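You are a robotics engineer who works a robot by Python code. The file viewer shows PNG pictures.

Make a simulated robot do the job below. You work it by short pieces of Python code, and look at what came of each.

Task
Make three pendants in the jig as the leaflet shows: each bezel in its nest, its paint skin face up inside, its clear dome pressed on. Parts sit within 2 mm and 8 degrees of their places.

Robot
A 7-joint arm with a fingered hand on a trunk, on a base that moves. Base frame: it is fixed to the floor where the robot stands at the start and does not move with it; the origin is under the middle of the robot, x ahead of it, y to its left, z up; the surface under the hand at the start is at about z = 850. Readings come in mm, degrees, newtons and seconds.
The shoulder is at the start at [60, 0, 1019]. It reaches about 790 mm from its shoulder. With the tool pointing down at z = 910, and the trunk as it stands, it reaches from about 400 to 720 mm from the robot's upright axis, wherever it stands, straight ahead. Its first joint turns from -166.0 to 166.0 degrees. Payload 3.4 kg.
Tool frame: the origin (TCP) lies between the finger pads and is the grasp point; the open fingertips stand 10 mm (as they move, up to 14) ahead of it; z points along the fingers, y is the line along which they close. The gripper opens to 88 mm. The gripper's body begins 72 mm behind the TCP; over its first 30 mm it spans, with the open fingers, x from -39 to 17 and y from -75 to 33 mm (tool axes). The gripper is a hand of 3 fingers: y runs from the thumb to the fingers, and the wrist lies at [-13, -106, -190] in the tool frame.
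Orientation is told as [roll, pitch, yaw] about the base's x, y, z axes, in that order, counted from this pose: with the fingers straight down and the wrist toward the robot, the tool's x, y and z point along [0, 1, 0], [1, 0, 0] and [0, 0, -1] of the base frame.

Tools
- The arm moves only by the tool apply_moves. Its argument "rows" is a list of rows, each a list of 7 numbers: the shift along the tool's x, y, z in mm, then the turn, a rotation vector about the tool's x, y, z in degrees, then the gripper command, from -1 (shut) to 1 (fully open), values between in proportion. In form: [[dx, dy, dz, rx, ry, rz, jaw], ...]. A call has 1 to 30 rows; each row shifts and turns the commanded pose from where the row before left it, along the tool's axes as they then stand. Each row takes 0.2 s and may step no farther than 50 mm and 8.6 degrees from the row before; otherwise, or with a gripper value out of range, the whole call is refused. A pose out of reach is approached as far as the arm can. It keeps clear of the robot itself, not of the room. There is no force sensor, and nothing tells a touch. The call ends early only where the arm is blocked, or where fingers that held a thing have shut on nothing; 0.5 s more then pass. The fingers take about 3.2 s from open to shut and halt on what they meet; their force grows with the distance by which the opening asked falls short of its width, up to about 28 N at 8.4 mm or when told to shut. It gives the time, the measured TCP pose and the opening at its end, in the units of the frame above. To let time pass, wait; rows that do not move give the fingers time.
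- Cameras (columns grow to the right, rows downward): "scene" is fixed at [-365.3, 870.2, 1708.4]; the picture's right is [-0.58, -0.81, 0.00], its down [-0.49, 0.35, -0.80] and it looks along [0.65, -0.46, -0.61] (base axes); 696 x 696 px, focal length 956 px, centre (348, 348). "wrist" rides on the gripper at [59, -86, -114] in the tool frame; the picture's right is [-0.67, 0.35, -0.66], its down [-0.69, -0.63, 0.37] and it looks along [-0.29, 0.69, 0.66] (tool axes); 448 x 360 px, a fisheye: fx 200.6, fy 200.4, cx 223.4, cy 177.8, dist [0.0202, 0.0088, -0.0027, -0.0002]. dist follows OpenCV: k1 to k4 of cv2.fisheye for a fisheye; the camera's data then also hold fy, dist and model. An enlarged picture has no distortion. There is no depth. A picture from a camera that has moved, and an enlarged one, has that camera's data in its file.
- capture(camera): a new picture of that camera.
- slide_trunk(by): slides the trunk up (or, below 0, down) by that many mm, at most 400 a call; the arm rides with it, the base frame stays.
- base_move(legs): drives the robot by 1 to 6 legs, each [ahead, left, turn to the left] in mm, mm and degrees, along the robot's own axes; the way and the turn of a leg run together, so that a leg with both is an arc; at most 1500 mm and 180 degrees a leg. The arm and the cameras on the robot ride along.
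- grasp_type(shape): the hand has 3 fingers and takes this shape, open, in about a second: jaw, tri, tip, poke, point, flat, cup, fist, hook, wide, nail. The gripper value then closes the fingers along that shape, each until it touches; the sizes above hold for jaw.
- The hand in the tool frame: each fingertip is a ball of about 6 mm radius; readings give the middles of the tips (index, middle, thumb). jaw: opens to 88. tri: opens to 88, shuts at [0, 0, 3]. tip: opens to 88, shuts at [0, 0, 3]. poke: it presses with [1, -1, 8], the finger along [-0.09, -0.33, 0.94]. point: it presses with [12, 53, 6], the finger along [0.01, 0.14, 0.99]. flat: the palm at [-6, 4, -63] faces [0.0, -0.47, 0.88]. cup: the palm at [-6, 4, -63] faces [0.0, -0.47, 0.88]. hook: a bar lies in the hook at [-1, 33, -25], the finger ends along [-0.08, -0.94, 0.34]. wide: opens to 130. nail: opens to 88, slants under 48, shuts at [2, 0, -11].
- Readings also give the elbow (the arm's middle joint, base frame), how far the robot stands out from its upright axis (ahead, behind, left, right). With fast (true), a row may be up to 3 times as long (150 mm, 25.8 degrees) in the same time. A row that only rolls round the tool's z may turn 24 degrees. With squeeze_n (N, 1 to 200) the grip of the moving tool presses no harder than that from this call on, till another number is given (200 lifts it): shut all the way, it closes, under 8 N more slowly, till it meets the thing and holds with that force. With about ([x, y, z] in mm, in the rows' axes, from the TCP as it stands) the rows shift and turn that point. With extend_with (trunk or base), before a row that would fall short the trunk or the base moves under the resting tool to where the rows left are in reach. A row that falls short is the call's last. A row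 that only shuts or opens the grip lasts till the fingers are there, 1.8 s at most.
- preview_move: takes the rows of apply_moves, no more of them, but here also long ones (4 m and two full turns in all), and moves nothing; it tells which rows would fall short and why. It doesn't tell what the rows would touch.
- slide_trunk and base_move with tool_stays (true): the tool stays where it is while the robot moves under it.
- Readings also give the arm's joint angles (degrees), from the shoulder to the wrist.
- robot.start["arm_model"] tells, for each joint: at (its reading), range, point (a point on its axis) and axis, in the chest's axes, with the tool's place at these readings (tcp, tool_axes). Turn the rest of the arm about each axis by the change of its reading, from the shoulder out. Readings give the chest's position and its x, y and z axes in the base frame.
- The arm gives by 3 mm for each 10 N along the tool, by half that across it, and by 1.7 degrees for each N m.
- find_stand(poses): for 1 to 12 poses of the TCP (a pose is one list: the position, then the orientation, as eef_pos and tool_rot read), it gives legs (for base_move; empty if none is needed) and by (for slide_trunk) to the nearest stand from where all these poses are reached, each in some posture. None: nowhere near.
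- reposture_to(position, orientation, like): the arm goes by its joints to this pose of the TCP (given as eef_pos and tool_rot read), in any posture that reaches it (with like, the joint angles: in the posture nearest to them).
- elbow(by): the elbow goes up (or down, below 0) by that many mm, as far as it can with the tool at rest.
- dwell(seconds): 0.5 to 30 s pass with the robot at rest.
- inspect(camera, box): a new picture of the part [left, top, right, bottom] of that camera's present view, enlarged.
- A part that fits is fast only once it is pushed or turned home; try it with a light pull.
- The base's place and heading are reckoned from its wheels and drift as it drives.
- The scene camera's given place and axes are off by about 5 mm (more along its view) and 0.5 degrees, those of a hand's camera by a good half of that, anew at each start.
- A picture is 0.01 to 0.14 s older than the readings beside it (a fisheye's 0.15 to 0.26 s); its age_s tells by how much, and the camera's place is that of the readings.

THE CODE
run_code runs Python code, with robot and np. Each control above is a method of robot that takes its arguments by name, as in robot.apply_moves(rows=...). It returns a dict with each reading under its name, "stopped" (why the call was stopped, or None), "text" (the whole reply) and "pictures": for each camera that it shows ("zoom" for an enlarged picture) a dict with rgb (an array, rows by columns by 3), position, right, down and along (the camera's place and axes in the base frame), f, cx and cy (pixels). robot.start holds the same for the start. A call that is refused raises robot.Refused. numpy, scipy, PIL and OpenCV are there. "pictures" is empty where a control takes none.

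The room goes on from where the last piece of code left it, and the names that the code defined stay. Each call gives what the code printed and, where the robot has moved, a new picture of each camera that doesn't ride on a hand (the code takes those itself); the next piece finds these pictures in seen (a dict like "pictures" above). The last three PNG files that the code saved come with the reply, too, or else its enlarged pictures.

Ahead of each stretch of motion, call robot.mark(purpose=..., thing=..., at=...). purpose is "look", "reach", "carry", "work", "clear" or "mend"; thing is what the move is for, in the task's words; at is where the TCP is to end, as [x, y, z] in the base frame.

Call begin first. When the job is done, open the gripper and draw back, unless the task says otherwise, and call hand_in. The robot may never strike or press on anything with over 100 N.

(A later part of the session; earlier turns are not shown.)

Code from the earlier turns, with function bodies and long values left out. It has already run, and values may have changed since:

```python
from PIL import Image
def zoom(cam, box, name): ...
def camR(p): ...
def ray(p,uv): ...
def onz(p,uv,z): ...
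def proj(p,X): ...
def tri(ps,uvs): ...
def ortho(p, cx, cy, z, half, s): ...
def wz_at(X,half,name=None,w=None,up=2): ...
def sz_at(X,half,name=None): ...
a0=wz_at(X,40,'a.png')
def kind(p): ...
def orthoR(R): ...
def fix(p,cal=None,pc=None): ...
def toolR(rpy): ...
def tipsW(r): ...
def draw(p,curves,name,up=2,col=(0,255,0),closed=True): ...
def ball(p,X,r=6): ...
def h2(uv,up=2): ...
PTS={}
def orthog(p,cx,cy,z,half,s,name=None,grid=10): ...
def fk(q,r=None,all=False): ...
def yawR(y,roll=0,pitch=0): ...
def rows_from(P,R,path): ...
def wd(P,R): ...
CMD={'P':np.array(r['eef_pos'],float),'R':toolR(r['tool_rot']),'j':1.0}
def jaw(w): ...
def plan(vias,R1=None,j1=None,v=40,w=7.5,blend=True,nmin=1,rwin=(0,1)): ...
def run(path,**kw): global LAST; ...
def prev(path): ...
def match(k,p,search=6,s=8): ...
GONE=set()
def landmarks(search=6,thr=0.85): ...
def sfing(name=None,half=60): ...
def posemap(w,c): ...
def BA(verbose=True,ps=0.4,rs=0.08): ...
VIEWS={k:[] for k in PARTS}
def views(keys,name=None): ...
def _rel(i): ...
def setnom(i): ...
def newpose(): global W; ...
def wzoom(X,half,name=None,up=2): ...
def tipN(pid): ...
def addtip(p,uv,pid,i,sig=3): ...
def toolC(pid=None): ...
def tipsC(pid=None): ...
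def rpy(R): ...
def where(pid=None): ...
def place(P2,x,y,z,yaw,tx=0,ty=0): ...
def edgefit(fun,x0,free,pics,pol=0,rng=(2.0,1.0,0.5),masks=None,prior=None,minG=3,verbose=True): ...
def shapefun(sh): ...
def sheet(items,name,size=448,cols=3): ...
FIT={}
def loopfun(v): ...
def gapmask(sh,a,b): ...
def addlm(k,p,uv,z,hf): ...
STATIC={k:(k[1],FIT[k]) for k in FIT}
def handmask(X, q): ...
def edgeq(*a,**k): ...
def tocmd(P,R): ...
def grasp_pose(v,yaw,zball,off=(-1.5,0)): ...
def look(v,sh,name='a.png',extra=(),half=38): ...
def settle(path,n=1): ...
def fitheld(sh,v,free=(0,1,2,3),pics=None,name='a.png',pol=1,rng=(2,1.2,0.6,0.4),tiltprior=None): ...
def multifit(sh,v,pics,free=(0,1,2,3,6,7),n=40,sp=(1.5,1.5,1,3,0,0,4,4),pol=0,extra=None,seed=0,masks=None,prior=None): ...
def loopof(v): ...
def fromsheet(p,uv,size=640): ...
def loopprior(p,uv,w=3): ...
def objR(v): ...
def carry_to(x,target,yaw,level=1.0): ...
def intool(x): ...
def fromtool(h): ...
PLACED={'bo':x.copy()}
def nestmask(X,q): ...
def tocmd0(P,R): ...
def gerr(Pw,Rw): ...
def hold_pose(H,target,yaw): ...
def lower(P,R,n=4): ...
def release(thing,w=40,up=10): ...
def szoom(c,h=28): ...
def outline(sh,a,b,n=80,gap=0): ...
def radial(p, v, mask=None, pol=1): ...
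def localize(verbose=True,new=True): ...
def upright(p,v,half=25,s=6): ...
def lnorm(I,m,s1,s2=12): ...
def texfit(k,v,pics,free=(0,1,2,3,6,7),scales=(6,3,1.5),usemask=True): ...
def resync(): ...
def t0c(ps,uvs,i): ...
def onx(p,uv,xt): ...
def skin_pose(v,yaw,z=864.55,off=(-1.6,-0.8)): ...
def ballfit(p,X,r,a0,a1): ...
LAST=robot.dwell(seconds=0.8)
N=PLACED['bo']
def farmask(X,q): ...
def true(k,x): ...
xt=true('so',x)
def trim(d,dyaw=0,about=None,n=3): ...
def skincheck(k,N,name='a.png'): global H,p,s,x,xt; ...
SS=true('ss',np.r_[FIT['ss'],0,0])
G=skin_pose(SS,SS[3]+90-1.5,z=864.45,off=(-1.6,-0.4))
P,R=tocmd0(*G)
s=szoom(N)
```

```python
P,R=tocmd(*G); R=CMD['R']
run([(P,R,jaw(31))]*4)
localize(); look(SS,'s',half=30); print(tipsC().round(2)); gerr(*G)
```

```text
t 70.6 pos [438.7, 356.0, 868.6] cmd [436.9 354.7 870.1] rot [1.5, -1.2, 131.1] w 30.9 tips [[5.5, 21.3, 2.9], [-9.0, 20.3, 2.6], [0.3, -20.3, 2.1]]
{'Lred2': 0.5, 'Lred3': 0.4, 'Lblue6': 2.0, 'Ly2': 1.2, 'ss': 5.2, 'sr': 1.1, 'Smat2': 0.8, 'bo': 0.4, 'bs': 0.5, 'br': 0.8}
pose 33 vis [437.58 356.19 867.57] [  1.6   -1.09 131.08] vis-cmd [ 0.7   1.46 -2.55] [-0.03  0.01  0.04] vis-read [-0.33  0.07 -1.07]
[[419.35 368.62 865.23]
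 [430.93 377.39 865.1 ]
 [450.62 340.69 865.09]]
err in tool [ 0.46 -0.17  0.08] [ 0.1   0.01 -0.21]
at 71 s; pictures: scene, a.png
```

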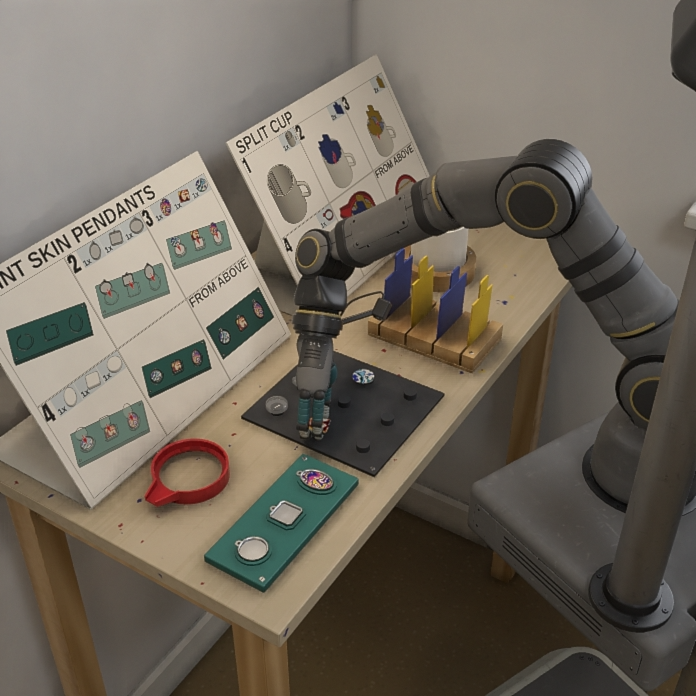

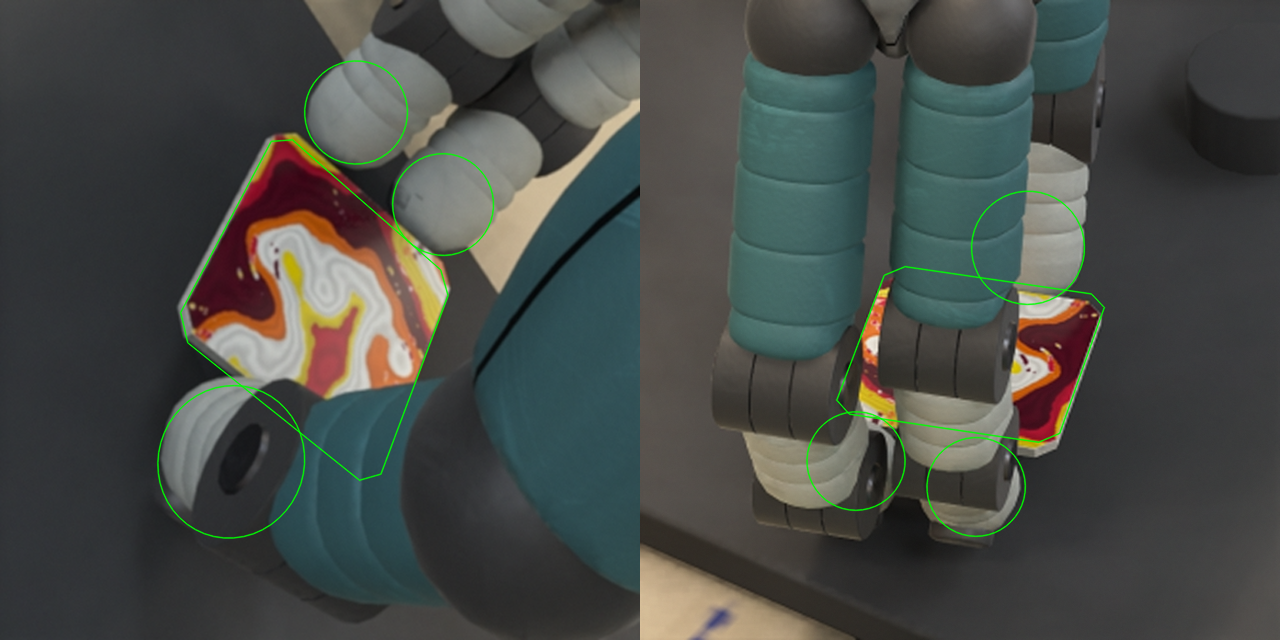

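```python
P=CMD['P'].copy(); R=CMD['R']
run([(P,R,jaw(16))],squeeze_n=4)
del STATIC['ss']; GONE.add('Ksq')
localize(); p,s=look(SS,'s',None); x=texfit('ss',FIT['ss'],[p,s]); H=intool(x); print(H[0]); look(true('ss',x),'s','b.png',half=30); print(tipsC().round(2))
```

```text
t 71.8 pos [438.7, 356.0, 868.6] cmd [436.9 354.7 870.1] rot [1.5, -1.2, 131.1] w 22.5 tips [[4.5, 17.5, 3.0], [-8.4, 16.1, 2.0], [-0.4, -17.7, 1.9]]
{'Lred2': 0.2, 'Lred3': 0.3, 'Lblue6': 1.5, 'Ly2': 1.1, 'sr': 1.0, 'Smat2': 0.6, 'bo': 0.4, 'bs': 0.6, 'br': 0.6}
pose 34 vis [437.53 356.25 867.58] [  1.6   -1.09 131.07] vis-cmd [ 0.66  1.53 -2.53] [-0.03  0.    0.03] vis-read [-0.33  0.13 -1.06]
ss [437.69 356.76 865.49  37.81  13.4    2.31  -0.74  -0.53] res [0.08, 0.27] [7834, 3237]
[-0.50968528  0.24281914  2.07826439]
[[422.55 366.48 865.04]
 [433.22 373.9  865.65]
 [449.4  343.17 865.33]]
at 72 s; pictures: scene, b.png
```

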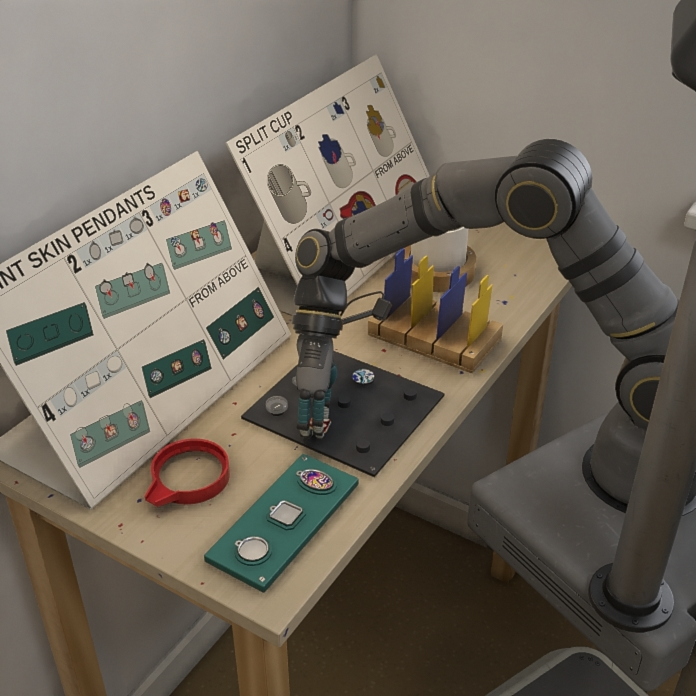

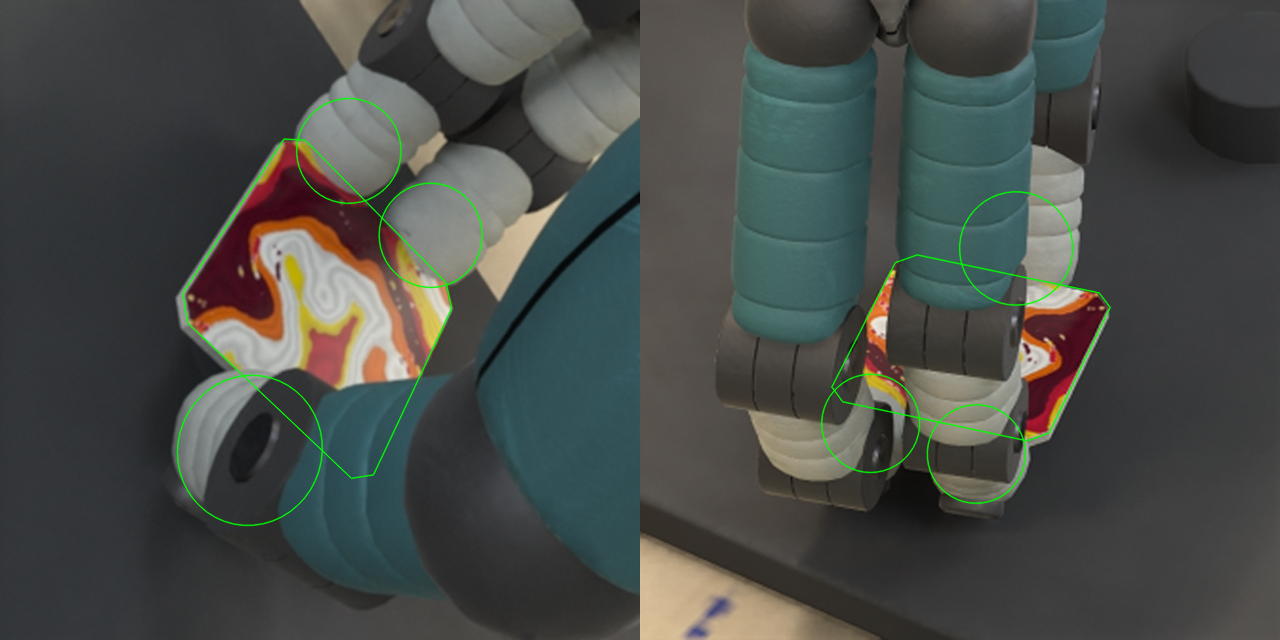

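```python
N=PLACED['bs']
robot.mark(purpose='carry',thing='square paint skin',at=[327,476,875])
run([(P+[0,0,1.5],R,CMD['j'])]+[(P+[0,0,4],R,CMD['j'])]*4)
skincheck('ss',N)
```

```text
t 73.0 pos [437.9, 355.5, 874.4] cmd [436.9 354.7 874.1] rot [1.5, -1.2, 131.1] w 23.4 tips [[4.5, 17.5, 3.0], [-9.7, 15.7, 2.4], [-0.4, -17.7, 1.9]]
{'Lred2': 0.4, 'Lred3': 0.2, 'Lblue6': 0.6, 'Ly2': 0.5, 'Smat2': 0.7, 'bo': 0.4, 'bs': 0.6, 'br': 0.2}
pose 35 vis [437.42 356.94 872.33] [  1.56  -1.09 131.09] vis-cmd [ 0.54  2.21 -1.78] [-0.   -0.02  0.05] vis-read [-0.2   1.03 -2.01]
ss [438.2  356.67 870.51  38.    13.4    2.31   0.86  -1.81] res [0.09, 0.27] [7818, 3318]
[[422.4 367.2 869.8]
 [434.3 375.1 870. ]
 [449.3 343.9 870.1]]
[-0.47 -0.75  1.8 ] err [ 110.2  -119.32] 13.41
at 73 s; pictures: scene, a.png
```

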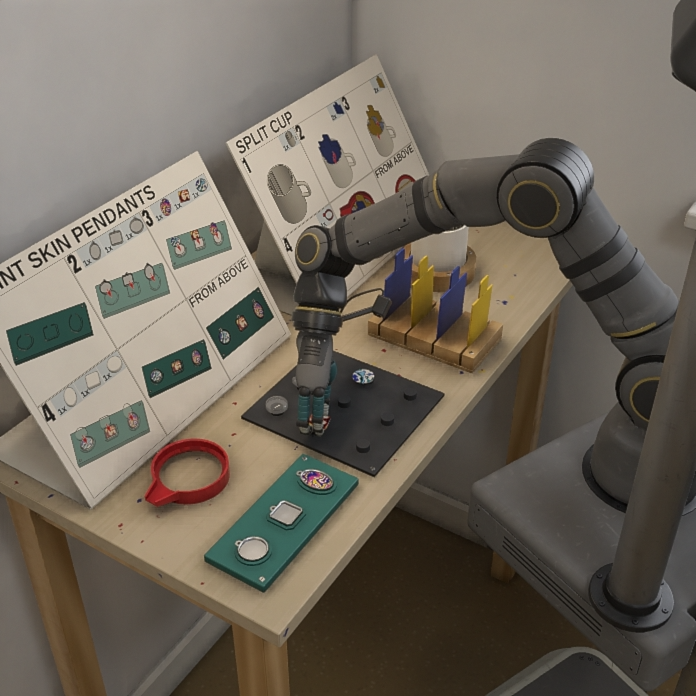

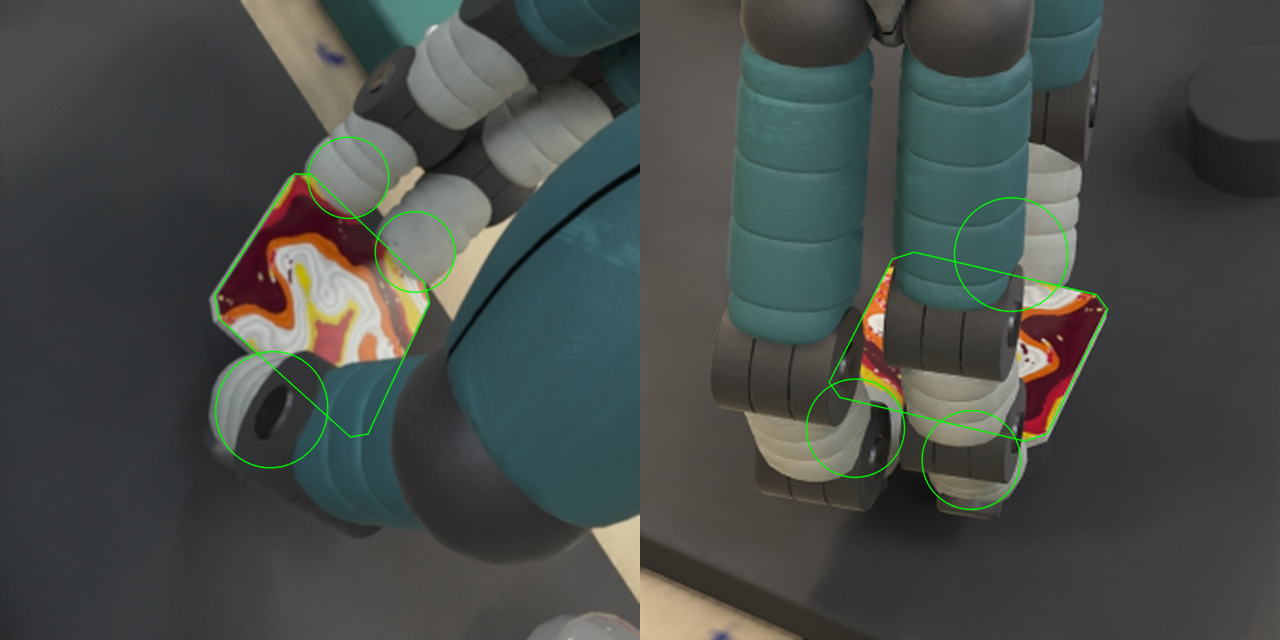

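```python
OFF=np.array([-1.2,1.5,-0.6]); Ht=intool(np.r_[xt[:6],xt[6:]*0.6])
P,R=tocmd0(*hold_pose(Ht,[N[0],N[1],879],N[3]))
run(settle(plan([CMD['P']+[0,0,18],P+[0,0,12],P],R,None,v=26,rwin=(0.1,0.9)),3))
skincheck('ss',N)
```

```text
t 75.8 pos [329.3, 476.1, 880.8] cmd [328.5 475.  881.4] rot [2.7, -1.7, 117.7] w 23.1 tips [[4.5, 17.5, 3.0], [-9.2, 16.8, 4.0], [-0.2, -18.3, 2.0]]
{'Ly2': 1.0, 'no': 0.3, 'Sjig1': 5.0, 'Sjig2': 0.5, 'bo': 0.3, 'bs': 0.4}
pose 36 vis [328.11 476.7  880.76] [  2.68  -1.67 117.89] vis-cmd [-0.35  1.74 -0.67] [0.15 0.03 0.48] vis-read [-1.25  0.55 -0.47]
ss [329.08 476.92 878.6   26.55  13.4    2.31  -0.41   0.09] res [0.08, 0.14] [7971, 6813]
[[315.8 490.1 878.5]
 [328.2 495.9 876.8]
 [336.7 460.6 878.2]]
[-1.06 -0.32  2.11] err [1.14 0.91] 1.95
at 76 s; pictures: scene, a.png
```

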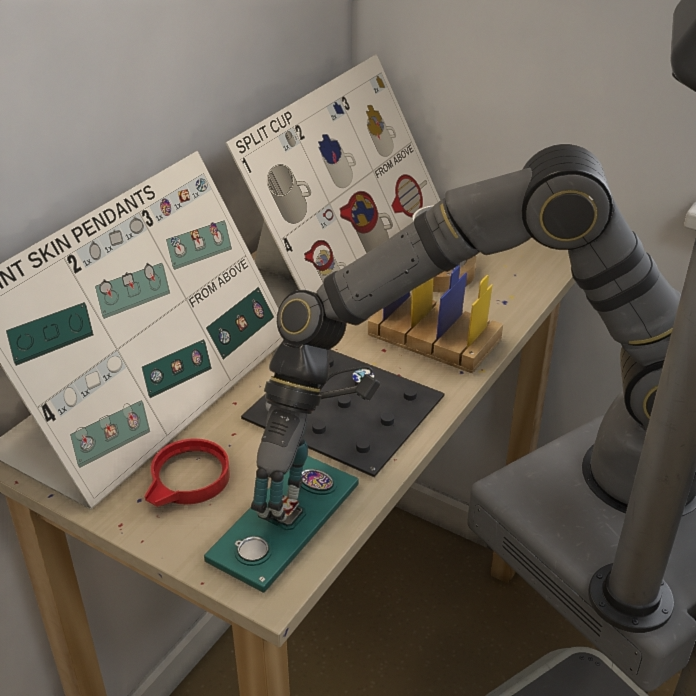

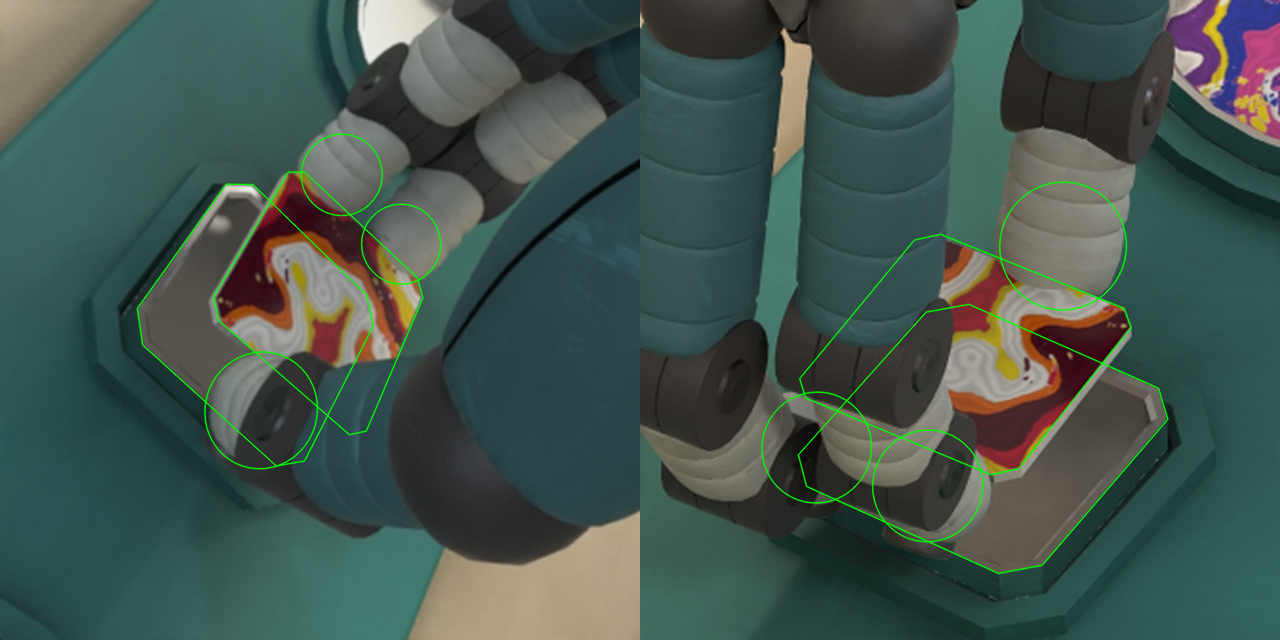

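```python
P,R=carry_to(xt,[N[0]+0.05,N[1]-0.1,873.2],N[3]+0.3,level=0.0)
run(settle(lower(P,R,4),1))
skincheck('ss',N)
```

```text
t 77.3 pos [328.1, 476.1, 877.6] cmd [327.4 474.  876. ] rot [2.7, -1.5, 115.6] w 23.1 tips [[4.5, 17.5, 3.0], [-9.2, 16.8, 4.0], [-0.1, -18.1, 2.4]]
{'Lblue2': 0.6, 'Ly2': 0.5, 'no': 0.3, 'Smat2': 0.6, 'Sjig1': 0.8, 'Sjig2': 0.9, 'bo': 0.5}
pose 37 vis [326.33 475.4  875.79] [  2.8   -1.49 115.89] vis-cmd [-1.03  1.42 -0.24] [-0.06  0.07  0.14] vis-read [-1.45  0.04 -0.96]
ss [327.17 475.54 873.63  24.27  13.4    2.31  -0.97   0.59] res [0.08, 0.12] [7962, 7303]
[[314.5 489.2 873.5]
 [327.  494.5 871.8]
 [334.2 459.2 872.9]]
[-0.92 -0.31  2.11] err [-0.76 -0.48] -0.33
at 77 s; pictures: scene, a.png
```

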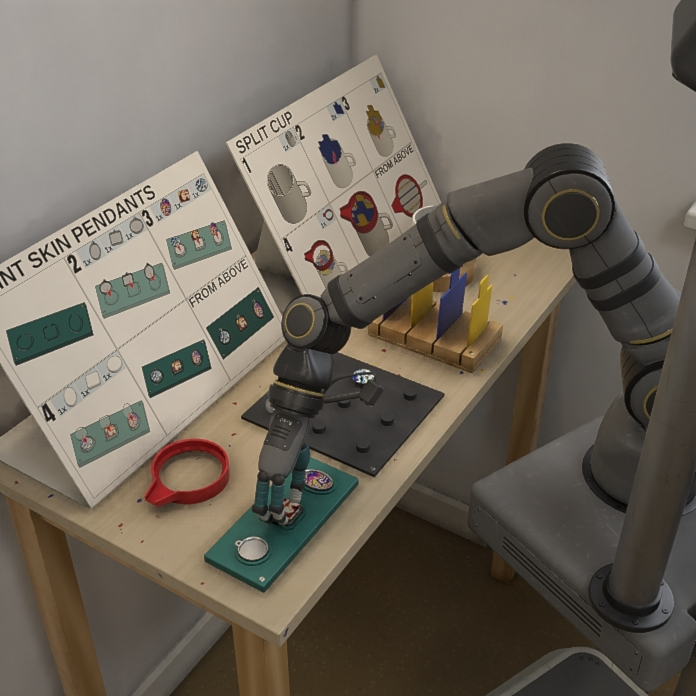

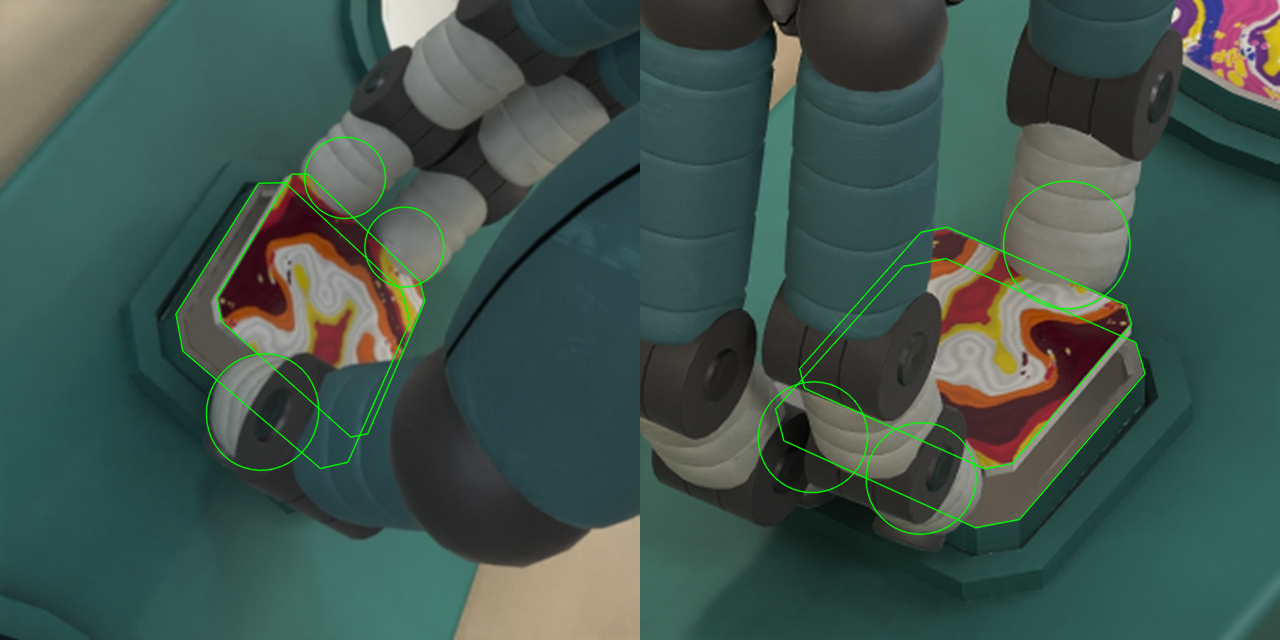

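```python
trim(np.array([0.7,0.45,-0.5])); skincheck('ss',N)
```

```text
t 78.0 pos [327.6, 476.2, 875.7] cmd [328.1 474.4 875.5] rot [2.7, -1.5, 115.7] w 24.1 tips [[4.5, 17.5, 3.0], [-9.2, 16.8, 4.0], [1.0, -18.1, 1.6]]
{'Lblue2': 0.5, 'Ly2': 0.6, 'no': 0.3, 'Sjig1': 0.6, 'Sjig2': 0.6, 'bo': 0.5}
pose 38 vis [327.26 476.53 874.96] [  2.76  -1.52 115.89] vis-cmd [-0.8   2.09 -0.57] [-0.02  0.05  0.14] vis-read [-0.33  0.19 -1.12]
ss [328.05 476.56 872.84  23.63  13.4    2.31  -0.18   0.24] res [0.09, 0.12] [7679, 7349]
[[315.4 490.3 872.7]
 [328.  495.7 871. ]
 [334.2 459.8 872.9]]
[-0.83 -0.38  2.08] err [0.13 0.54] -0.96
at 78 s; pictures: scene, a.png
```

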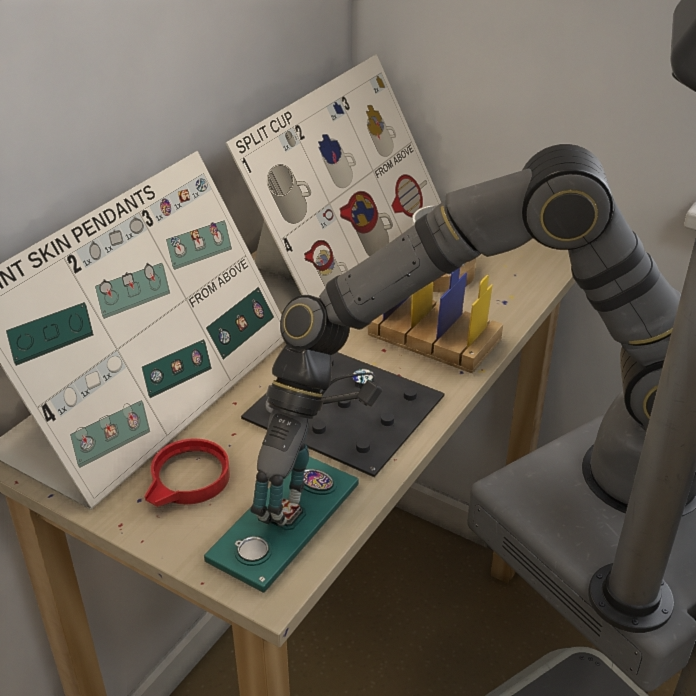

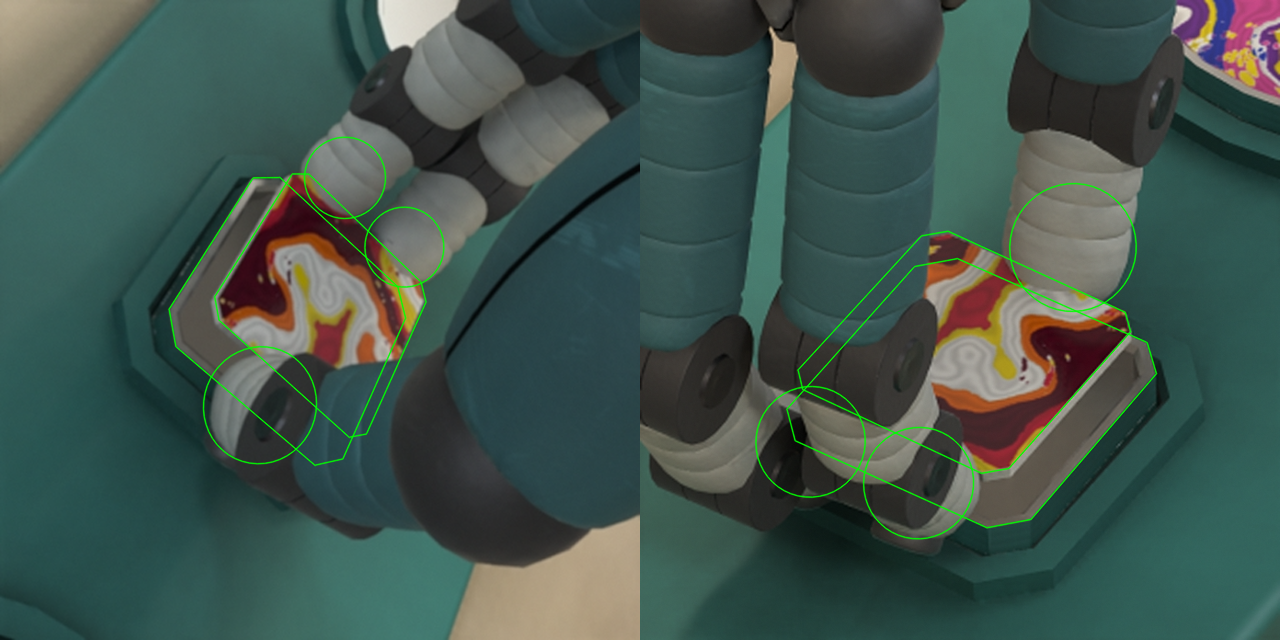

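```python
release('square paint skin',39,up=24)
s=szoom(N); Image.fromarray(s['rgb']).save('b.png')
newpose(); p=wzoom(N[:3],36,'a.png')
```

```text
t 80.2 pos [327.3, 475.2, 899.3] cmd [328.1 474.4 899.5] rot [2.7, -1.5, 115.7] w 37.0 tips [[3.7, 24.8, 4.2], [-9.1, 24.8, 4.8], [0.6, -25.5, 2.4]]
at 80 s; pictures: scene, b.png, a.png
```

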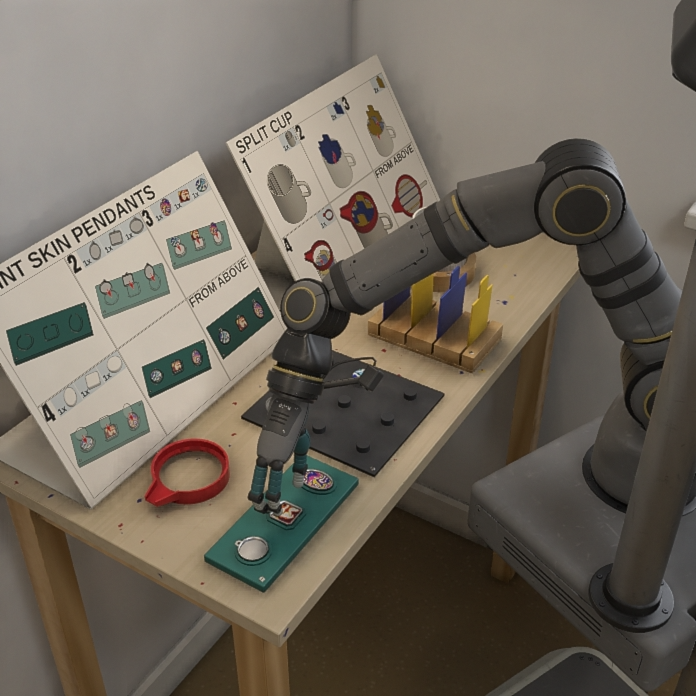

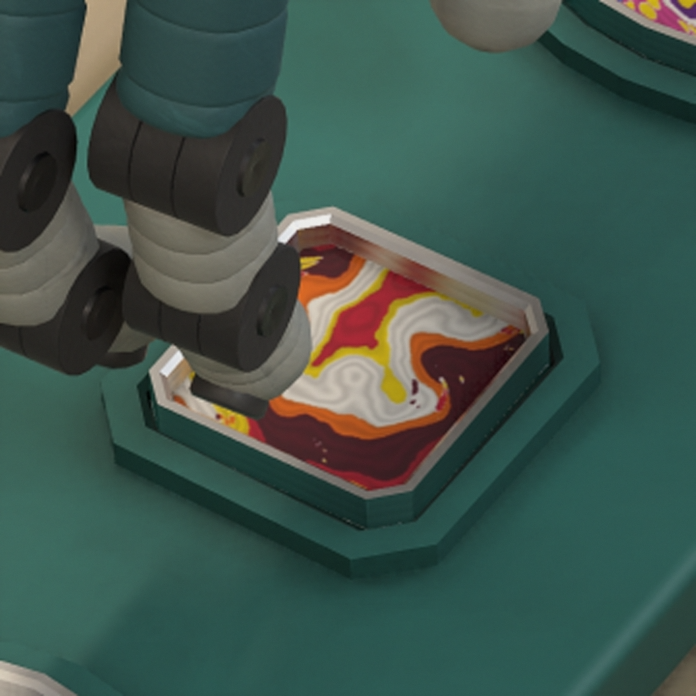

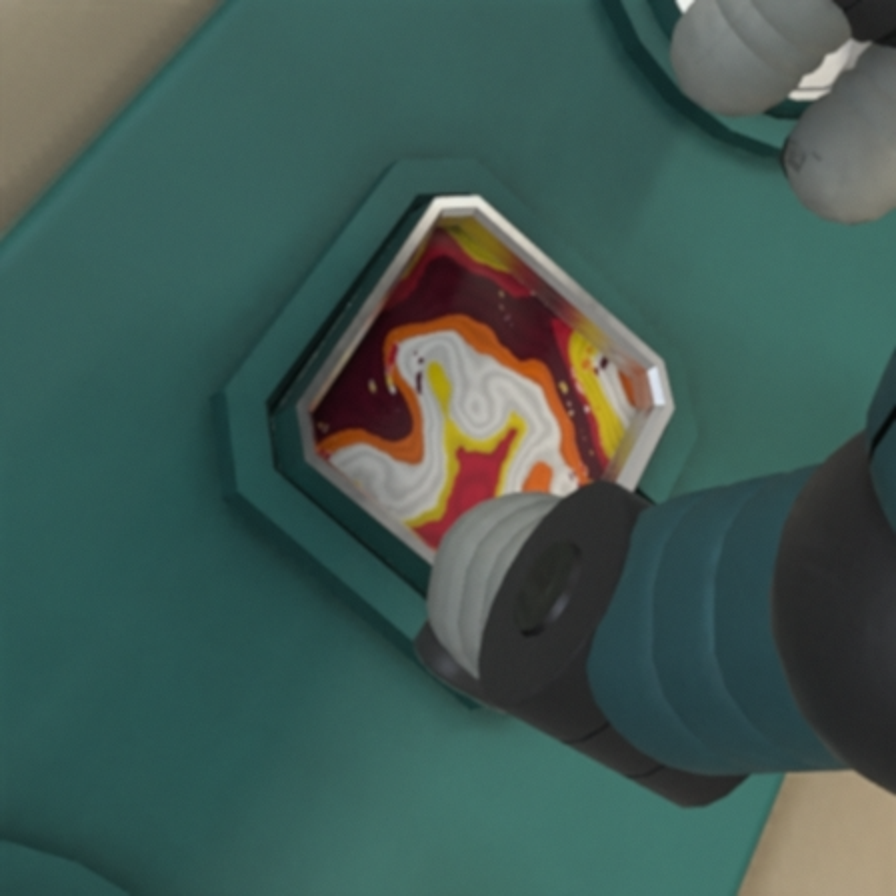

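```python
SR=true('sr',np.r_[FIT['sr'],0,0]); SR[2]=865.25
G=skin_pose(SR,113,z=864.45,off=(-1.6,-0.4))
OFF=np.array([1.6,0.4,-2.0])
P,R=tocmd0(*G)
robot.mark(purpose='reach',thing='round paint skin',at=P.round(1).tolist())
run(settle(plan([P+[0,0,32],P],R,jaw(39),v=40,rwin=(0,0.85)),3))
for k in 'osr':
    s=szoom(PLACED['b'+k]); PLACED['b'+k]=edgefit(shapefun(k),PLACED['b'+k],[0,1]+([3] if k!='r' else []),[s],pol=1,rng=(1,0.6,0.4)); STATIC['b'+k]=(k,PLACED['b'+k])
    if k!='r': v=PLACED['b'+k].copy(); v[2]=863.7; v[6:]=0; v=true('s'+k,texfit('s'+k,v,[s],free=(0,1,3,6,7),usemask=False)); print(v.round(2))
print(radial(s,PLACED['br'])[20], radial(VIEWS['sr'][0],SR,farmask)[20]); PLACED['br'][3]=18+radial(s,PLACED['br'])[20][1]; draw(s,[shapefun('r')(PLACED['br']),loopof(PLACED['br'])],'b.png',up=1)
STATIC['sr']=('r',FIT['sr'])
localize(); look(SR,'r',half=30); print(tipsC().round(2)); gerr(*G)
views(['do','ds','dr'],'c.png')
```

```text
t 83.2 pos [488.4, 249.1, 871.5] cmd [484.8 248.6 869.5] rot [1.5, -1.3, 112.7] w 37.0 tips [[3.7, 24.8, 4.2], [-9.1, 24.8, 4.8], [1.3, -26.1, 3.3]]
[353.92 416.19 866.6   22.37  21.96  14.51   0.24   0.25] med 0.03 n [77]
so [353.98 415.78 863.7   23.36  21.96  14.51   0.13   0.12] res [0.09] [11299]
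[354.27 415.86 863.7   23.6   20.03  12.6    0.13   0.12]
[328.05 476.25 866.6   24.49  15.11   3.25   0.22   0.36] med 0.019 n [77]
ss [327.89 475.99 863.7   23.95  15.11   3.25   0.18   0.61] res [0.09] [9689]
[328.04 476.27 863.7   23.95  13.17   2.     0.18   0.61]
[302.42 536.29 866.6   23.    16.95  17.     0.09   0.08] med 0.037 n [78]
(0.082, 7.5) (0.076, 5.0)
{'Kround': 0.7, 'sr': 2.6, 'Smat2': 0.2, 'Sjig1': 0.3, 'Sjig2': 4.4, 'Smat1': 0.4, 'bo': 0.8, 'br': 0.5}
pose 40 vis [488.03 249.19 870.33] [  1.61  -1.33 112.81] vis-cmd [3.26 0.62 0.83] [0.2  0.09 0.08] vis-read [-0.09 -0.19 -0.76]
[[474.87 270.66 866.82]
 [486.64 275.63 865.86]
 [496.84 224.67 866.47]]
err in tool [1.54 0.37 2.89] [ 0.33 -0.01 -0.16]
at 83 s; pictures: scene, b.png, a.png, c.png
```

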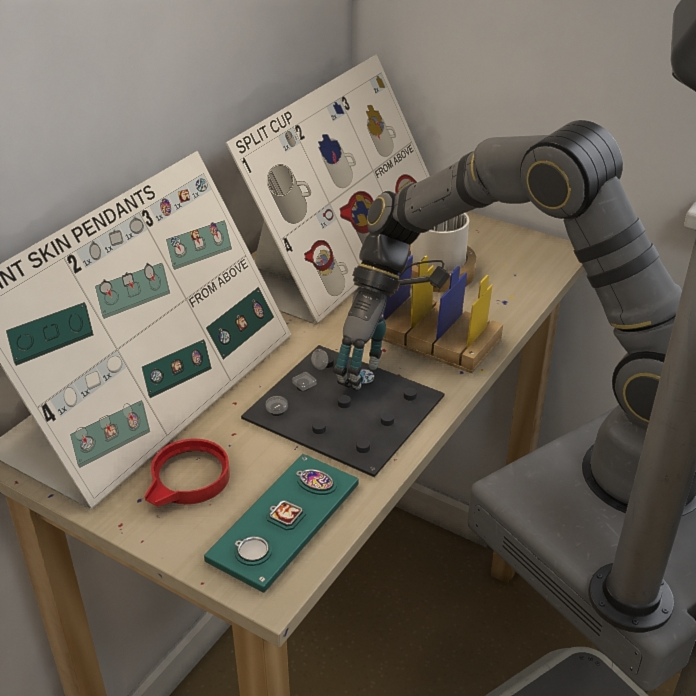

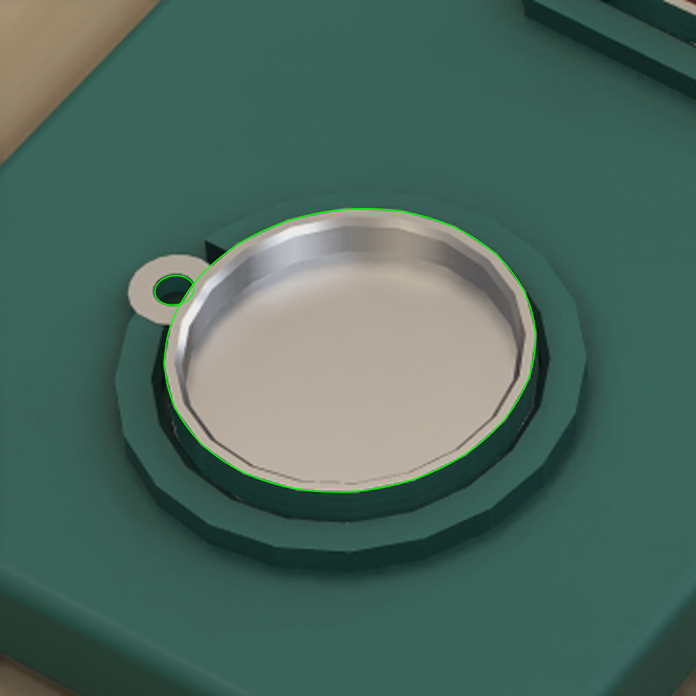

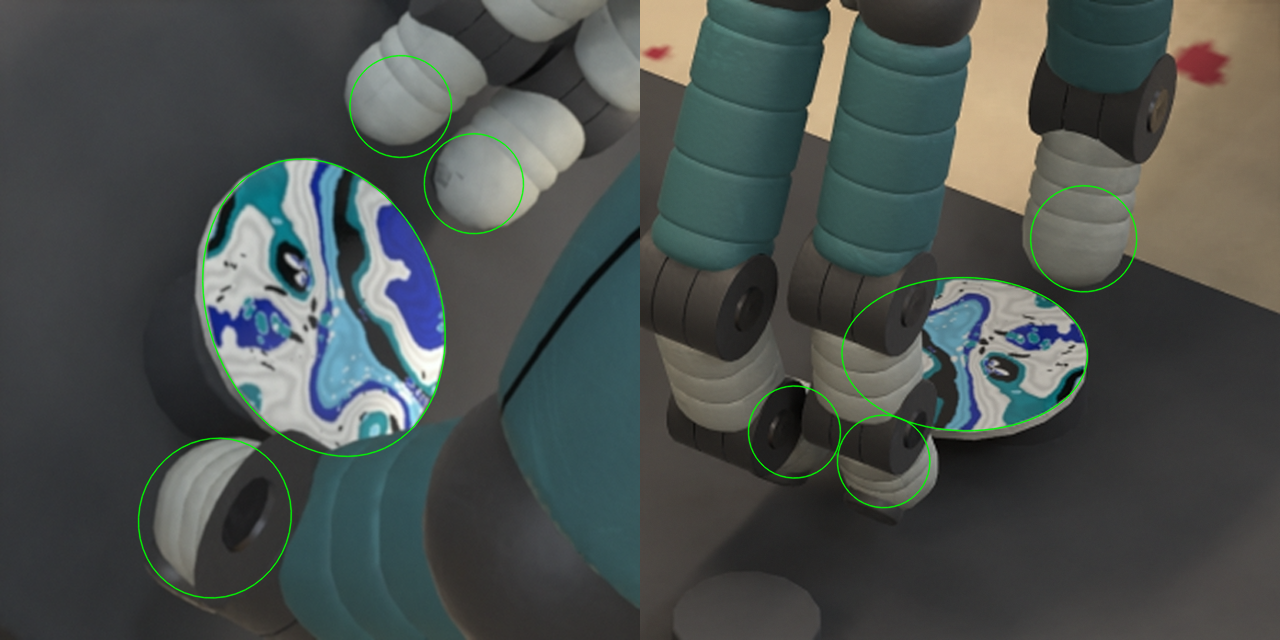

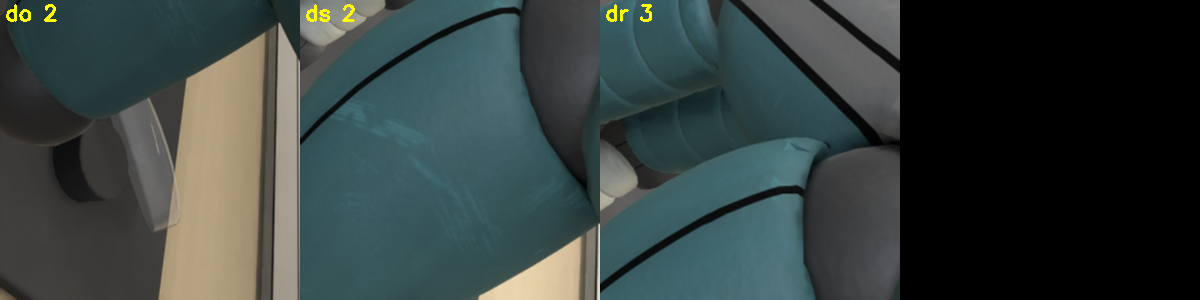

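```python
s2=zoom('scene',[355,235,515,395],'a.png')
Pv,Rv=toolC()
for k in ('y1corner','b1corner','y2corner','b2corner'):
    t=(PTS[k]-Pv)@Rv; w=t-[-13,-106,-190]; al=w@[0,.6,.8]; print(k,t.round(0),'from hand axis',np.sqrt(w@w-al*al).round(0),'from camera',np.linalg.norm(t-[62,-93,-121]).round(0))
print(LAST['text'])
```

```text
y1corner [ 104. -122.  -80.] from hand axis 141.0 from camera 65.0
b1corner [  59. -113.  -82.] from hand axis 101.0 from camera 44.0
y2corner [   8. -122.  -83.] from hand axis 80.0 from camera 72.0
b2corner [ -32. -113.  -84.] from hand axis 72.0 from camera 103.0
time: 83.2
eef_pos: [488.4, 249.1, 871.5]
tool_rot: [1.5, -1.3, 112.7]
width: 37.0
shape: jaw
fingertips: [[3.7, 24.8, 4.2], [-9.1, 24.8, 4.8], [1.3, -26.1, 3.3]]
joint angles: [-18.0, 29.8, -8.3, 99.7, 44.5, 69.4, -125.2]
elbow: [286.9, 118.0, 1229.2]
joints allow a turn about the tool's z of: [80.0, -120.0]
trunk travel left (down, up): [-492.0, 98.0]
robot x, y, heading: [75.4, 70.8, -0.1]
stands out: [524.0, 278.0, 280.0, 280.0]
chest position: [73.8, 74.4, 1018.3]
chest axes: [[1.0, -0.0012, 0.0002], [0.0012, 1.0, -0.0008], [-0.0002, 0.0008, 1.0]]
at 83 s; pictures: a.png
```

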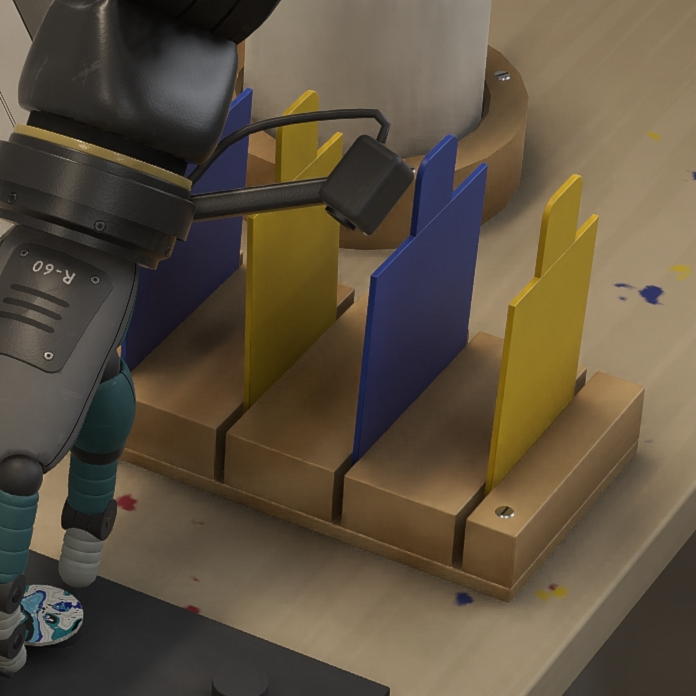

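```python
p,s=look(SR,'r',None,half=32)
def enh(p,g=2.6):
    q=dict(p); q['rgb']=np.clip((p['rgb'].astype(float)-15)*g,0,255).astype(np.uint8); return q
pts=onz(fix(p),[fromsheet(p,u) for u in ([150,345],)],854)
def cyl(c,r): return [place(outline('r',r,r),c[0],c[1],z,0) for z in (854,864)]
c=[484.5,244.5]
sheet([(enh(q),cyl(c,9.5)) for q in (p,VIEWS['sr'][0],VIEWS['sr'][1],a0)],'a.png',600,2)
```

```text
at 83 s; pictures: a.png
```

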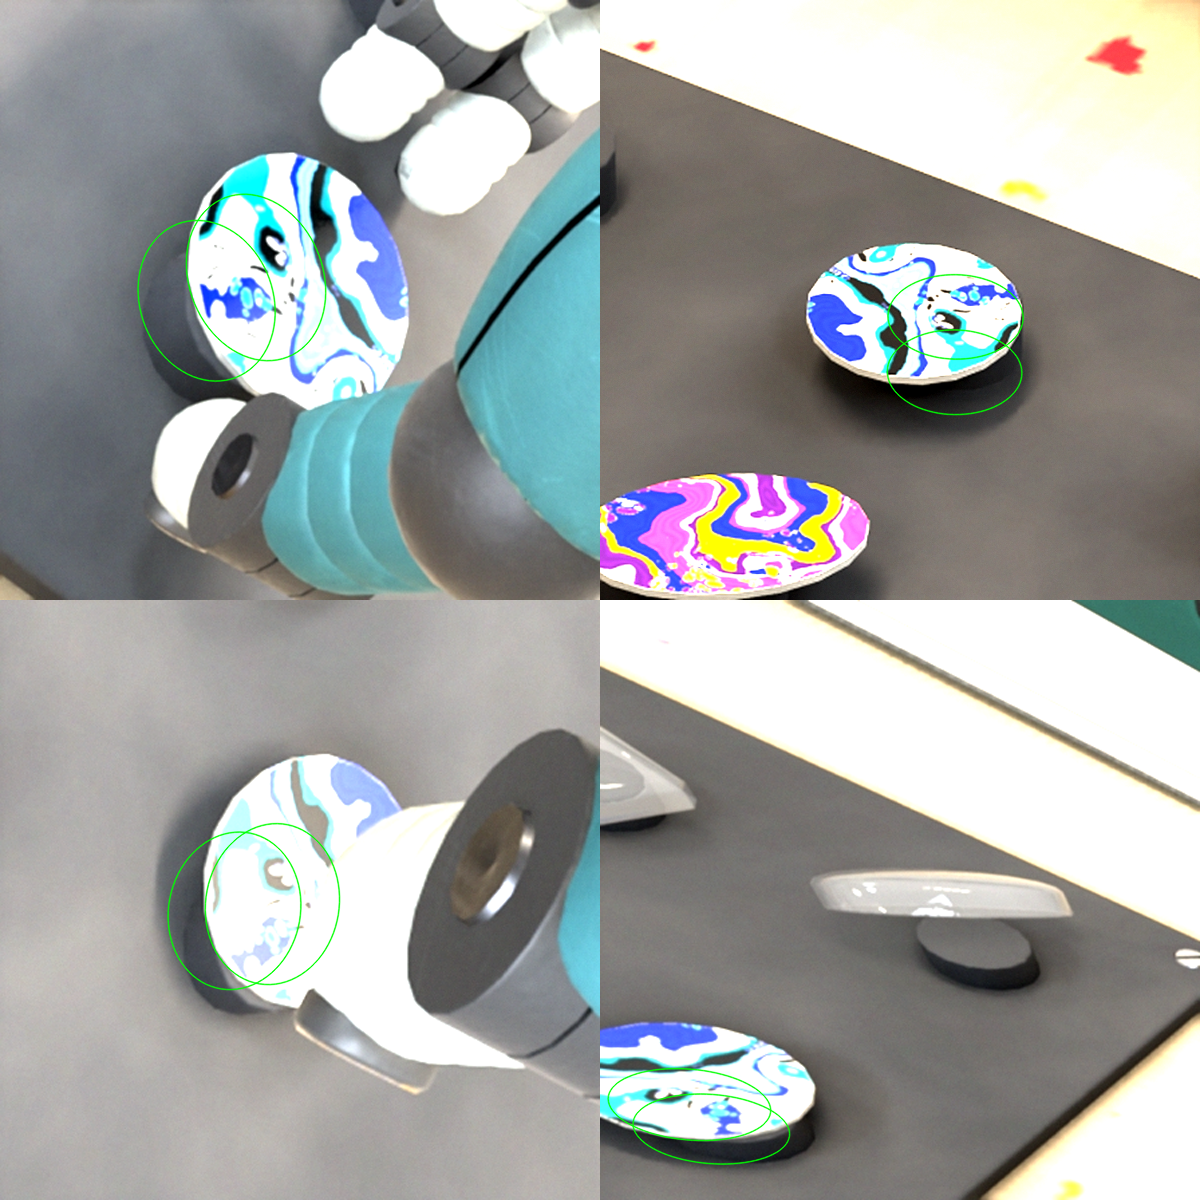

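```python
G=skin_pose(SR,113,z=864.4,off=(-1.9,3.6))
P,R=tocmd(*G); R=CMD['R']
run(settle(plan([P],R,None,nmin=2),3))
localize(); look(SR,'r',half=32); print(tipsC().round(2)); gerr(*G)
```

```text
t 84.3 pos [486.4, 244.9, 866.9] cmd [484.4 244.5 866.6] rot [1.5, -1.3, 112.7] w 37.0 tips [[3.7, 24.8, 4.2], [-9.1, 24.8, 4.8], [1.3, -26.1, 3.3]]
{'Lblue4': 0.4, 'Kround': 0.5, 'Smat2': 0.2, 'Sjig1': 0.3, 'Sjig2': 3.9, 'Smat1': 0.3, 'bo': 0.8, 'bs': 1.1, 'br': 1.2}
pose 41 vis [486.22 245.48 865.37] [  1.56  -1.34 112.82] vis-cmd [ 1.82  0.93 -1.18] [0.23 0.05 0.08] vis-read [ 0.21  0.33 -1.77]
[[473.05 266.94 861.86]
 [484.82 271.91 860.91]
 [495.03 220.96 861.5 ]]
err in tool [-1.16 -0.79 -2.07] [ 0.35  0.04 -0.15]
at 84 s; pictures: scene, a.png
```

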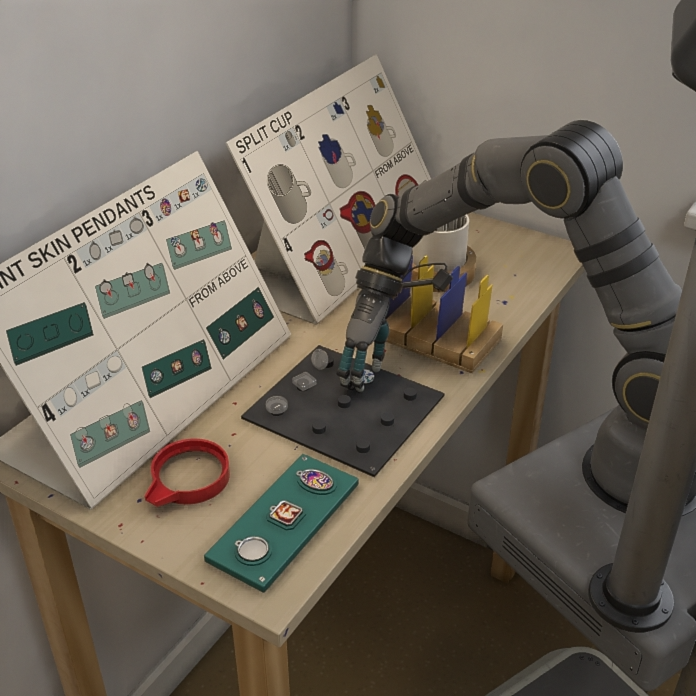

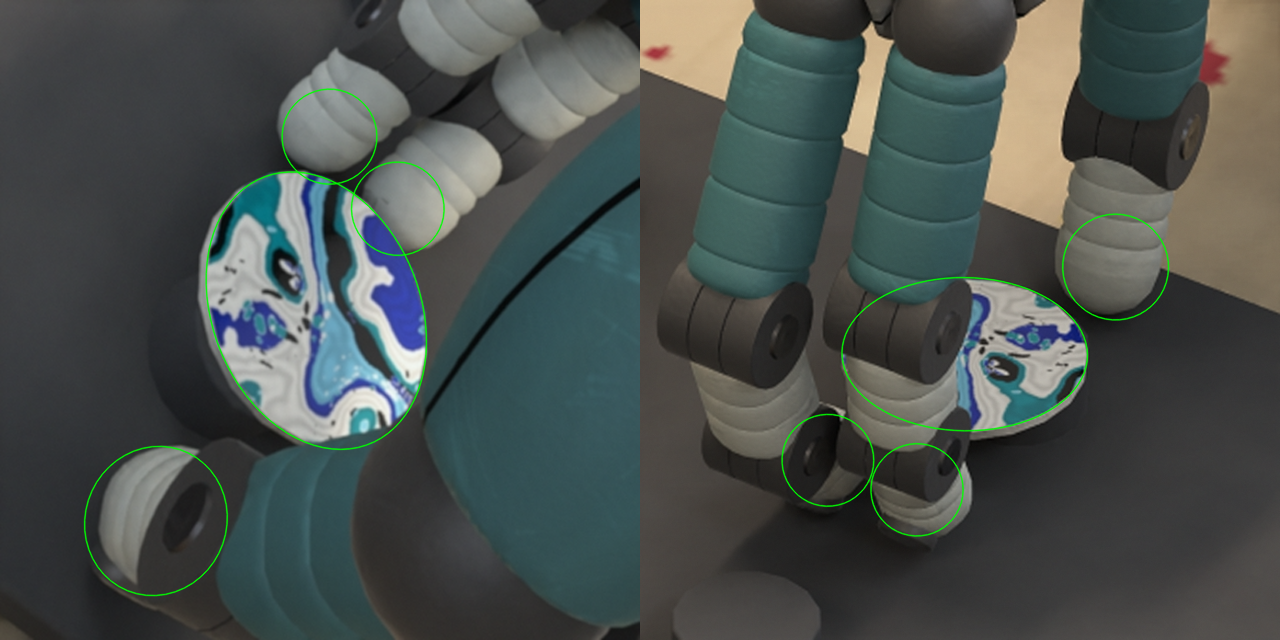

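```python
P,R=tocmd(*G); P=CMD['P']+(P-CMD['P'])*0.75; R=CMD['R']
run([(P,R,CMD['j'])]*4)
localize(); look(SR,'r',half=32); gerr(*G)
```

```text
t 85.2 pos [486.5, 246.3, 867.2] cmd [485.5 244.3 868.1] rot [1.5, -1.3, 112.7] w 37.0 tips [[3.7, 24.8, 4.2], [-9.1, 24.8, 4.8], [1.3, -26.1, 3.3]]
{'Lblue4': 0.7, 'Kround': 0.7, 'Smat2': 0.2, 'Sjig1': 0.2, 'Sjig2': 3.8, 'Smat1': 0.5, 'bo': 0.7, 'bs': 1.2, 'br': 1.3}
pose 42 vis [486.89 245.51 867.04] [  1.58  -1.32 112.81] vis-cmd [ 1.41  1.19 -1.02] [0.21 0.06 0.08] vis-read [ 0.92 -0.66 -0.94]
err in tool [-0.57 -0.6  -0.37] [ 0.33  0.02 -0.16]
at 85 s; pictures: scene, a.png
```

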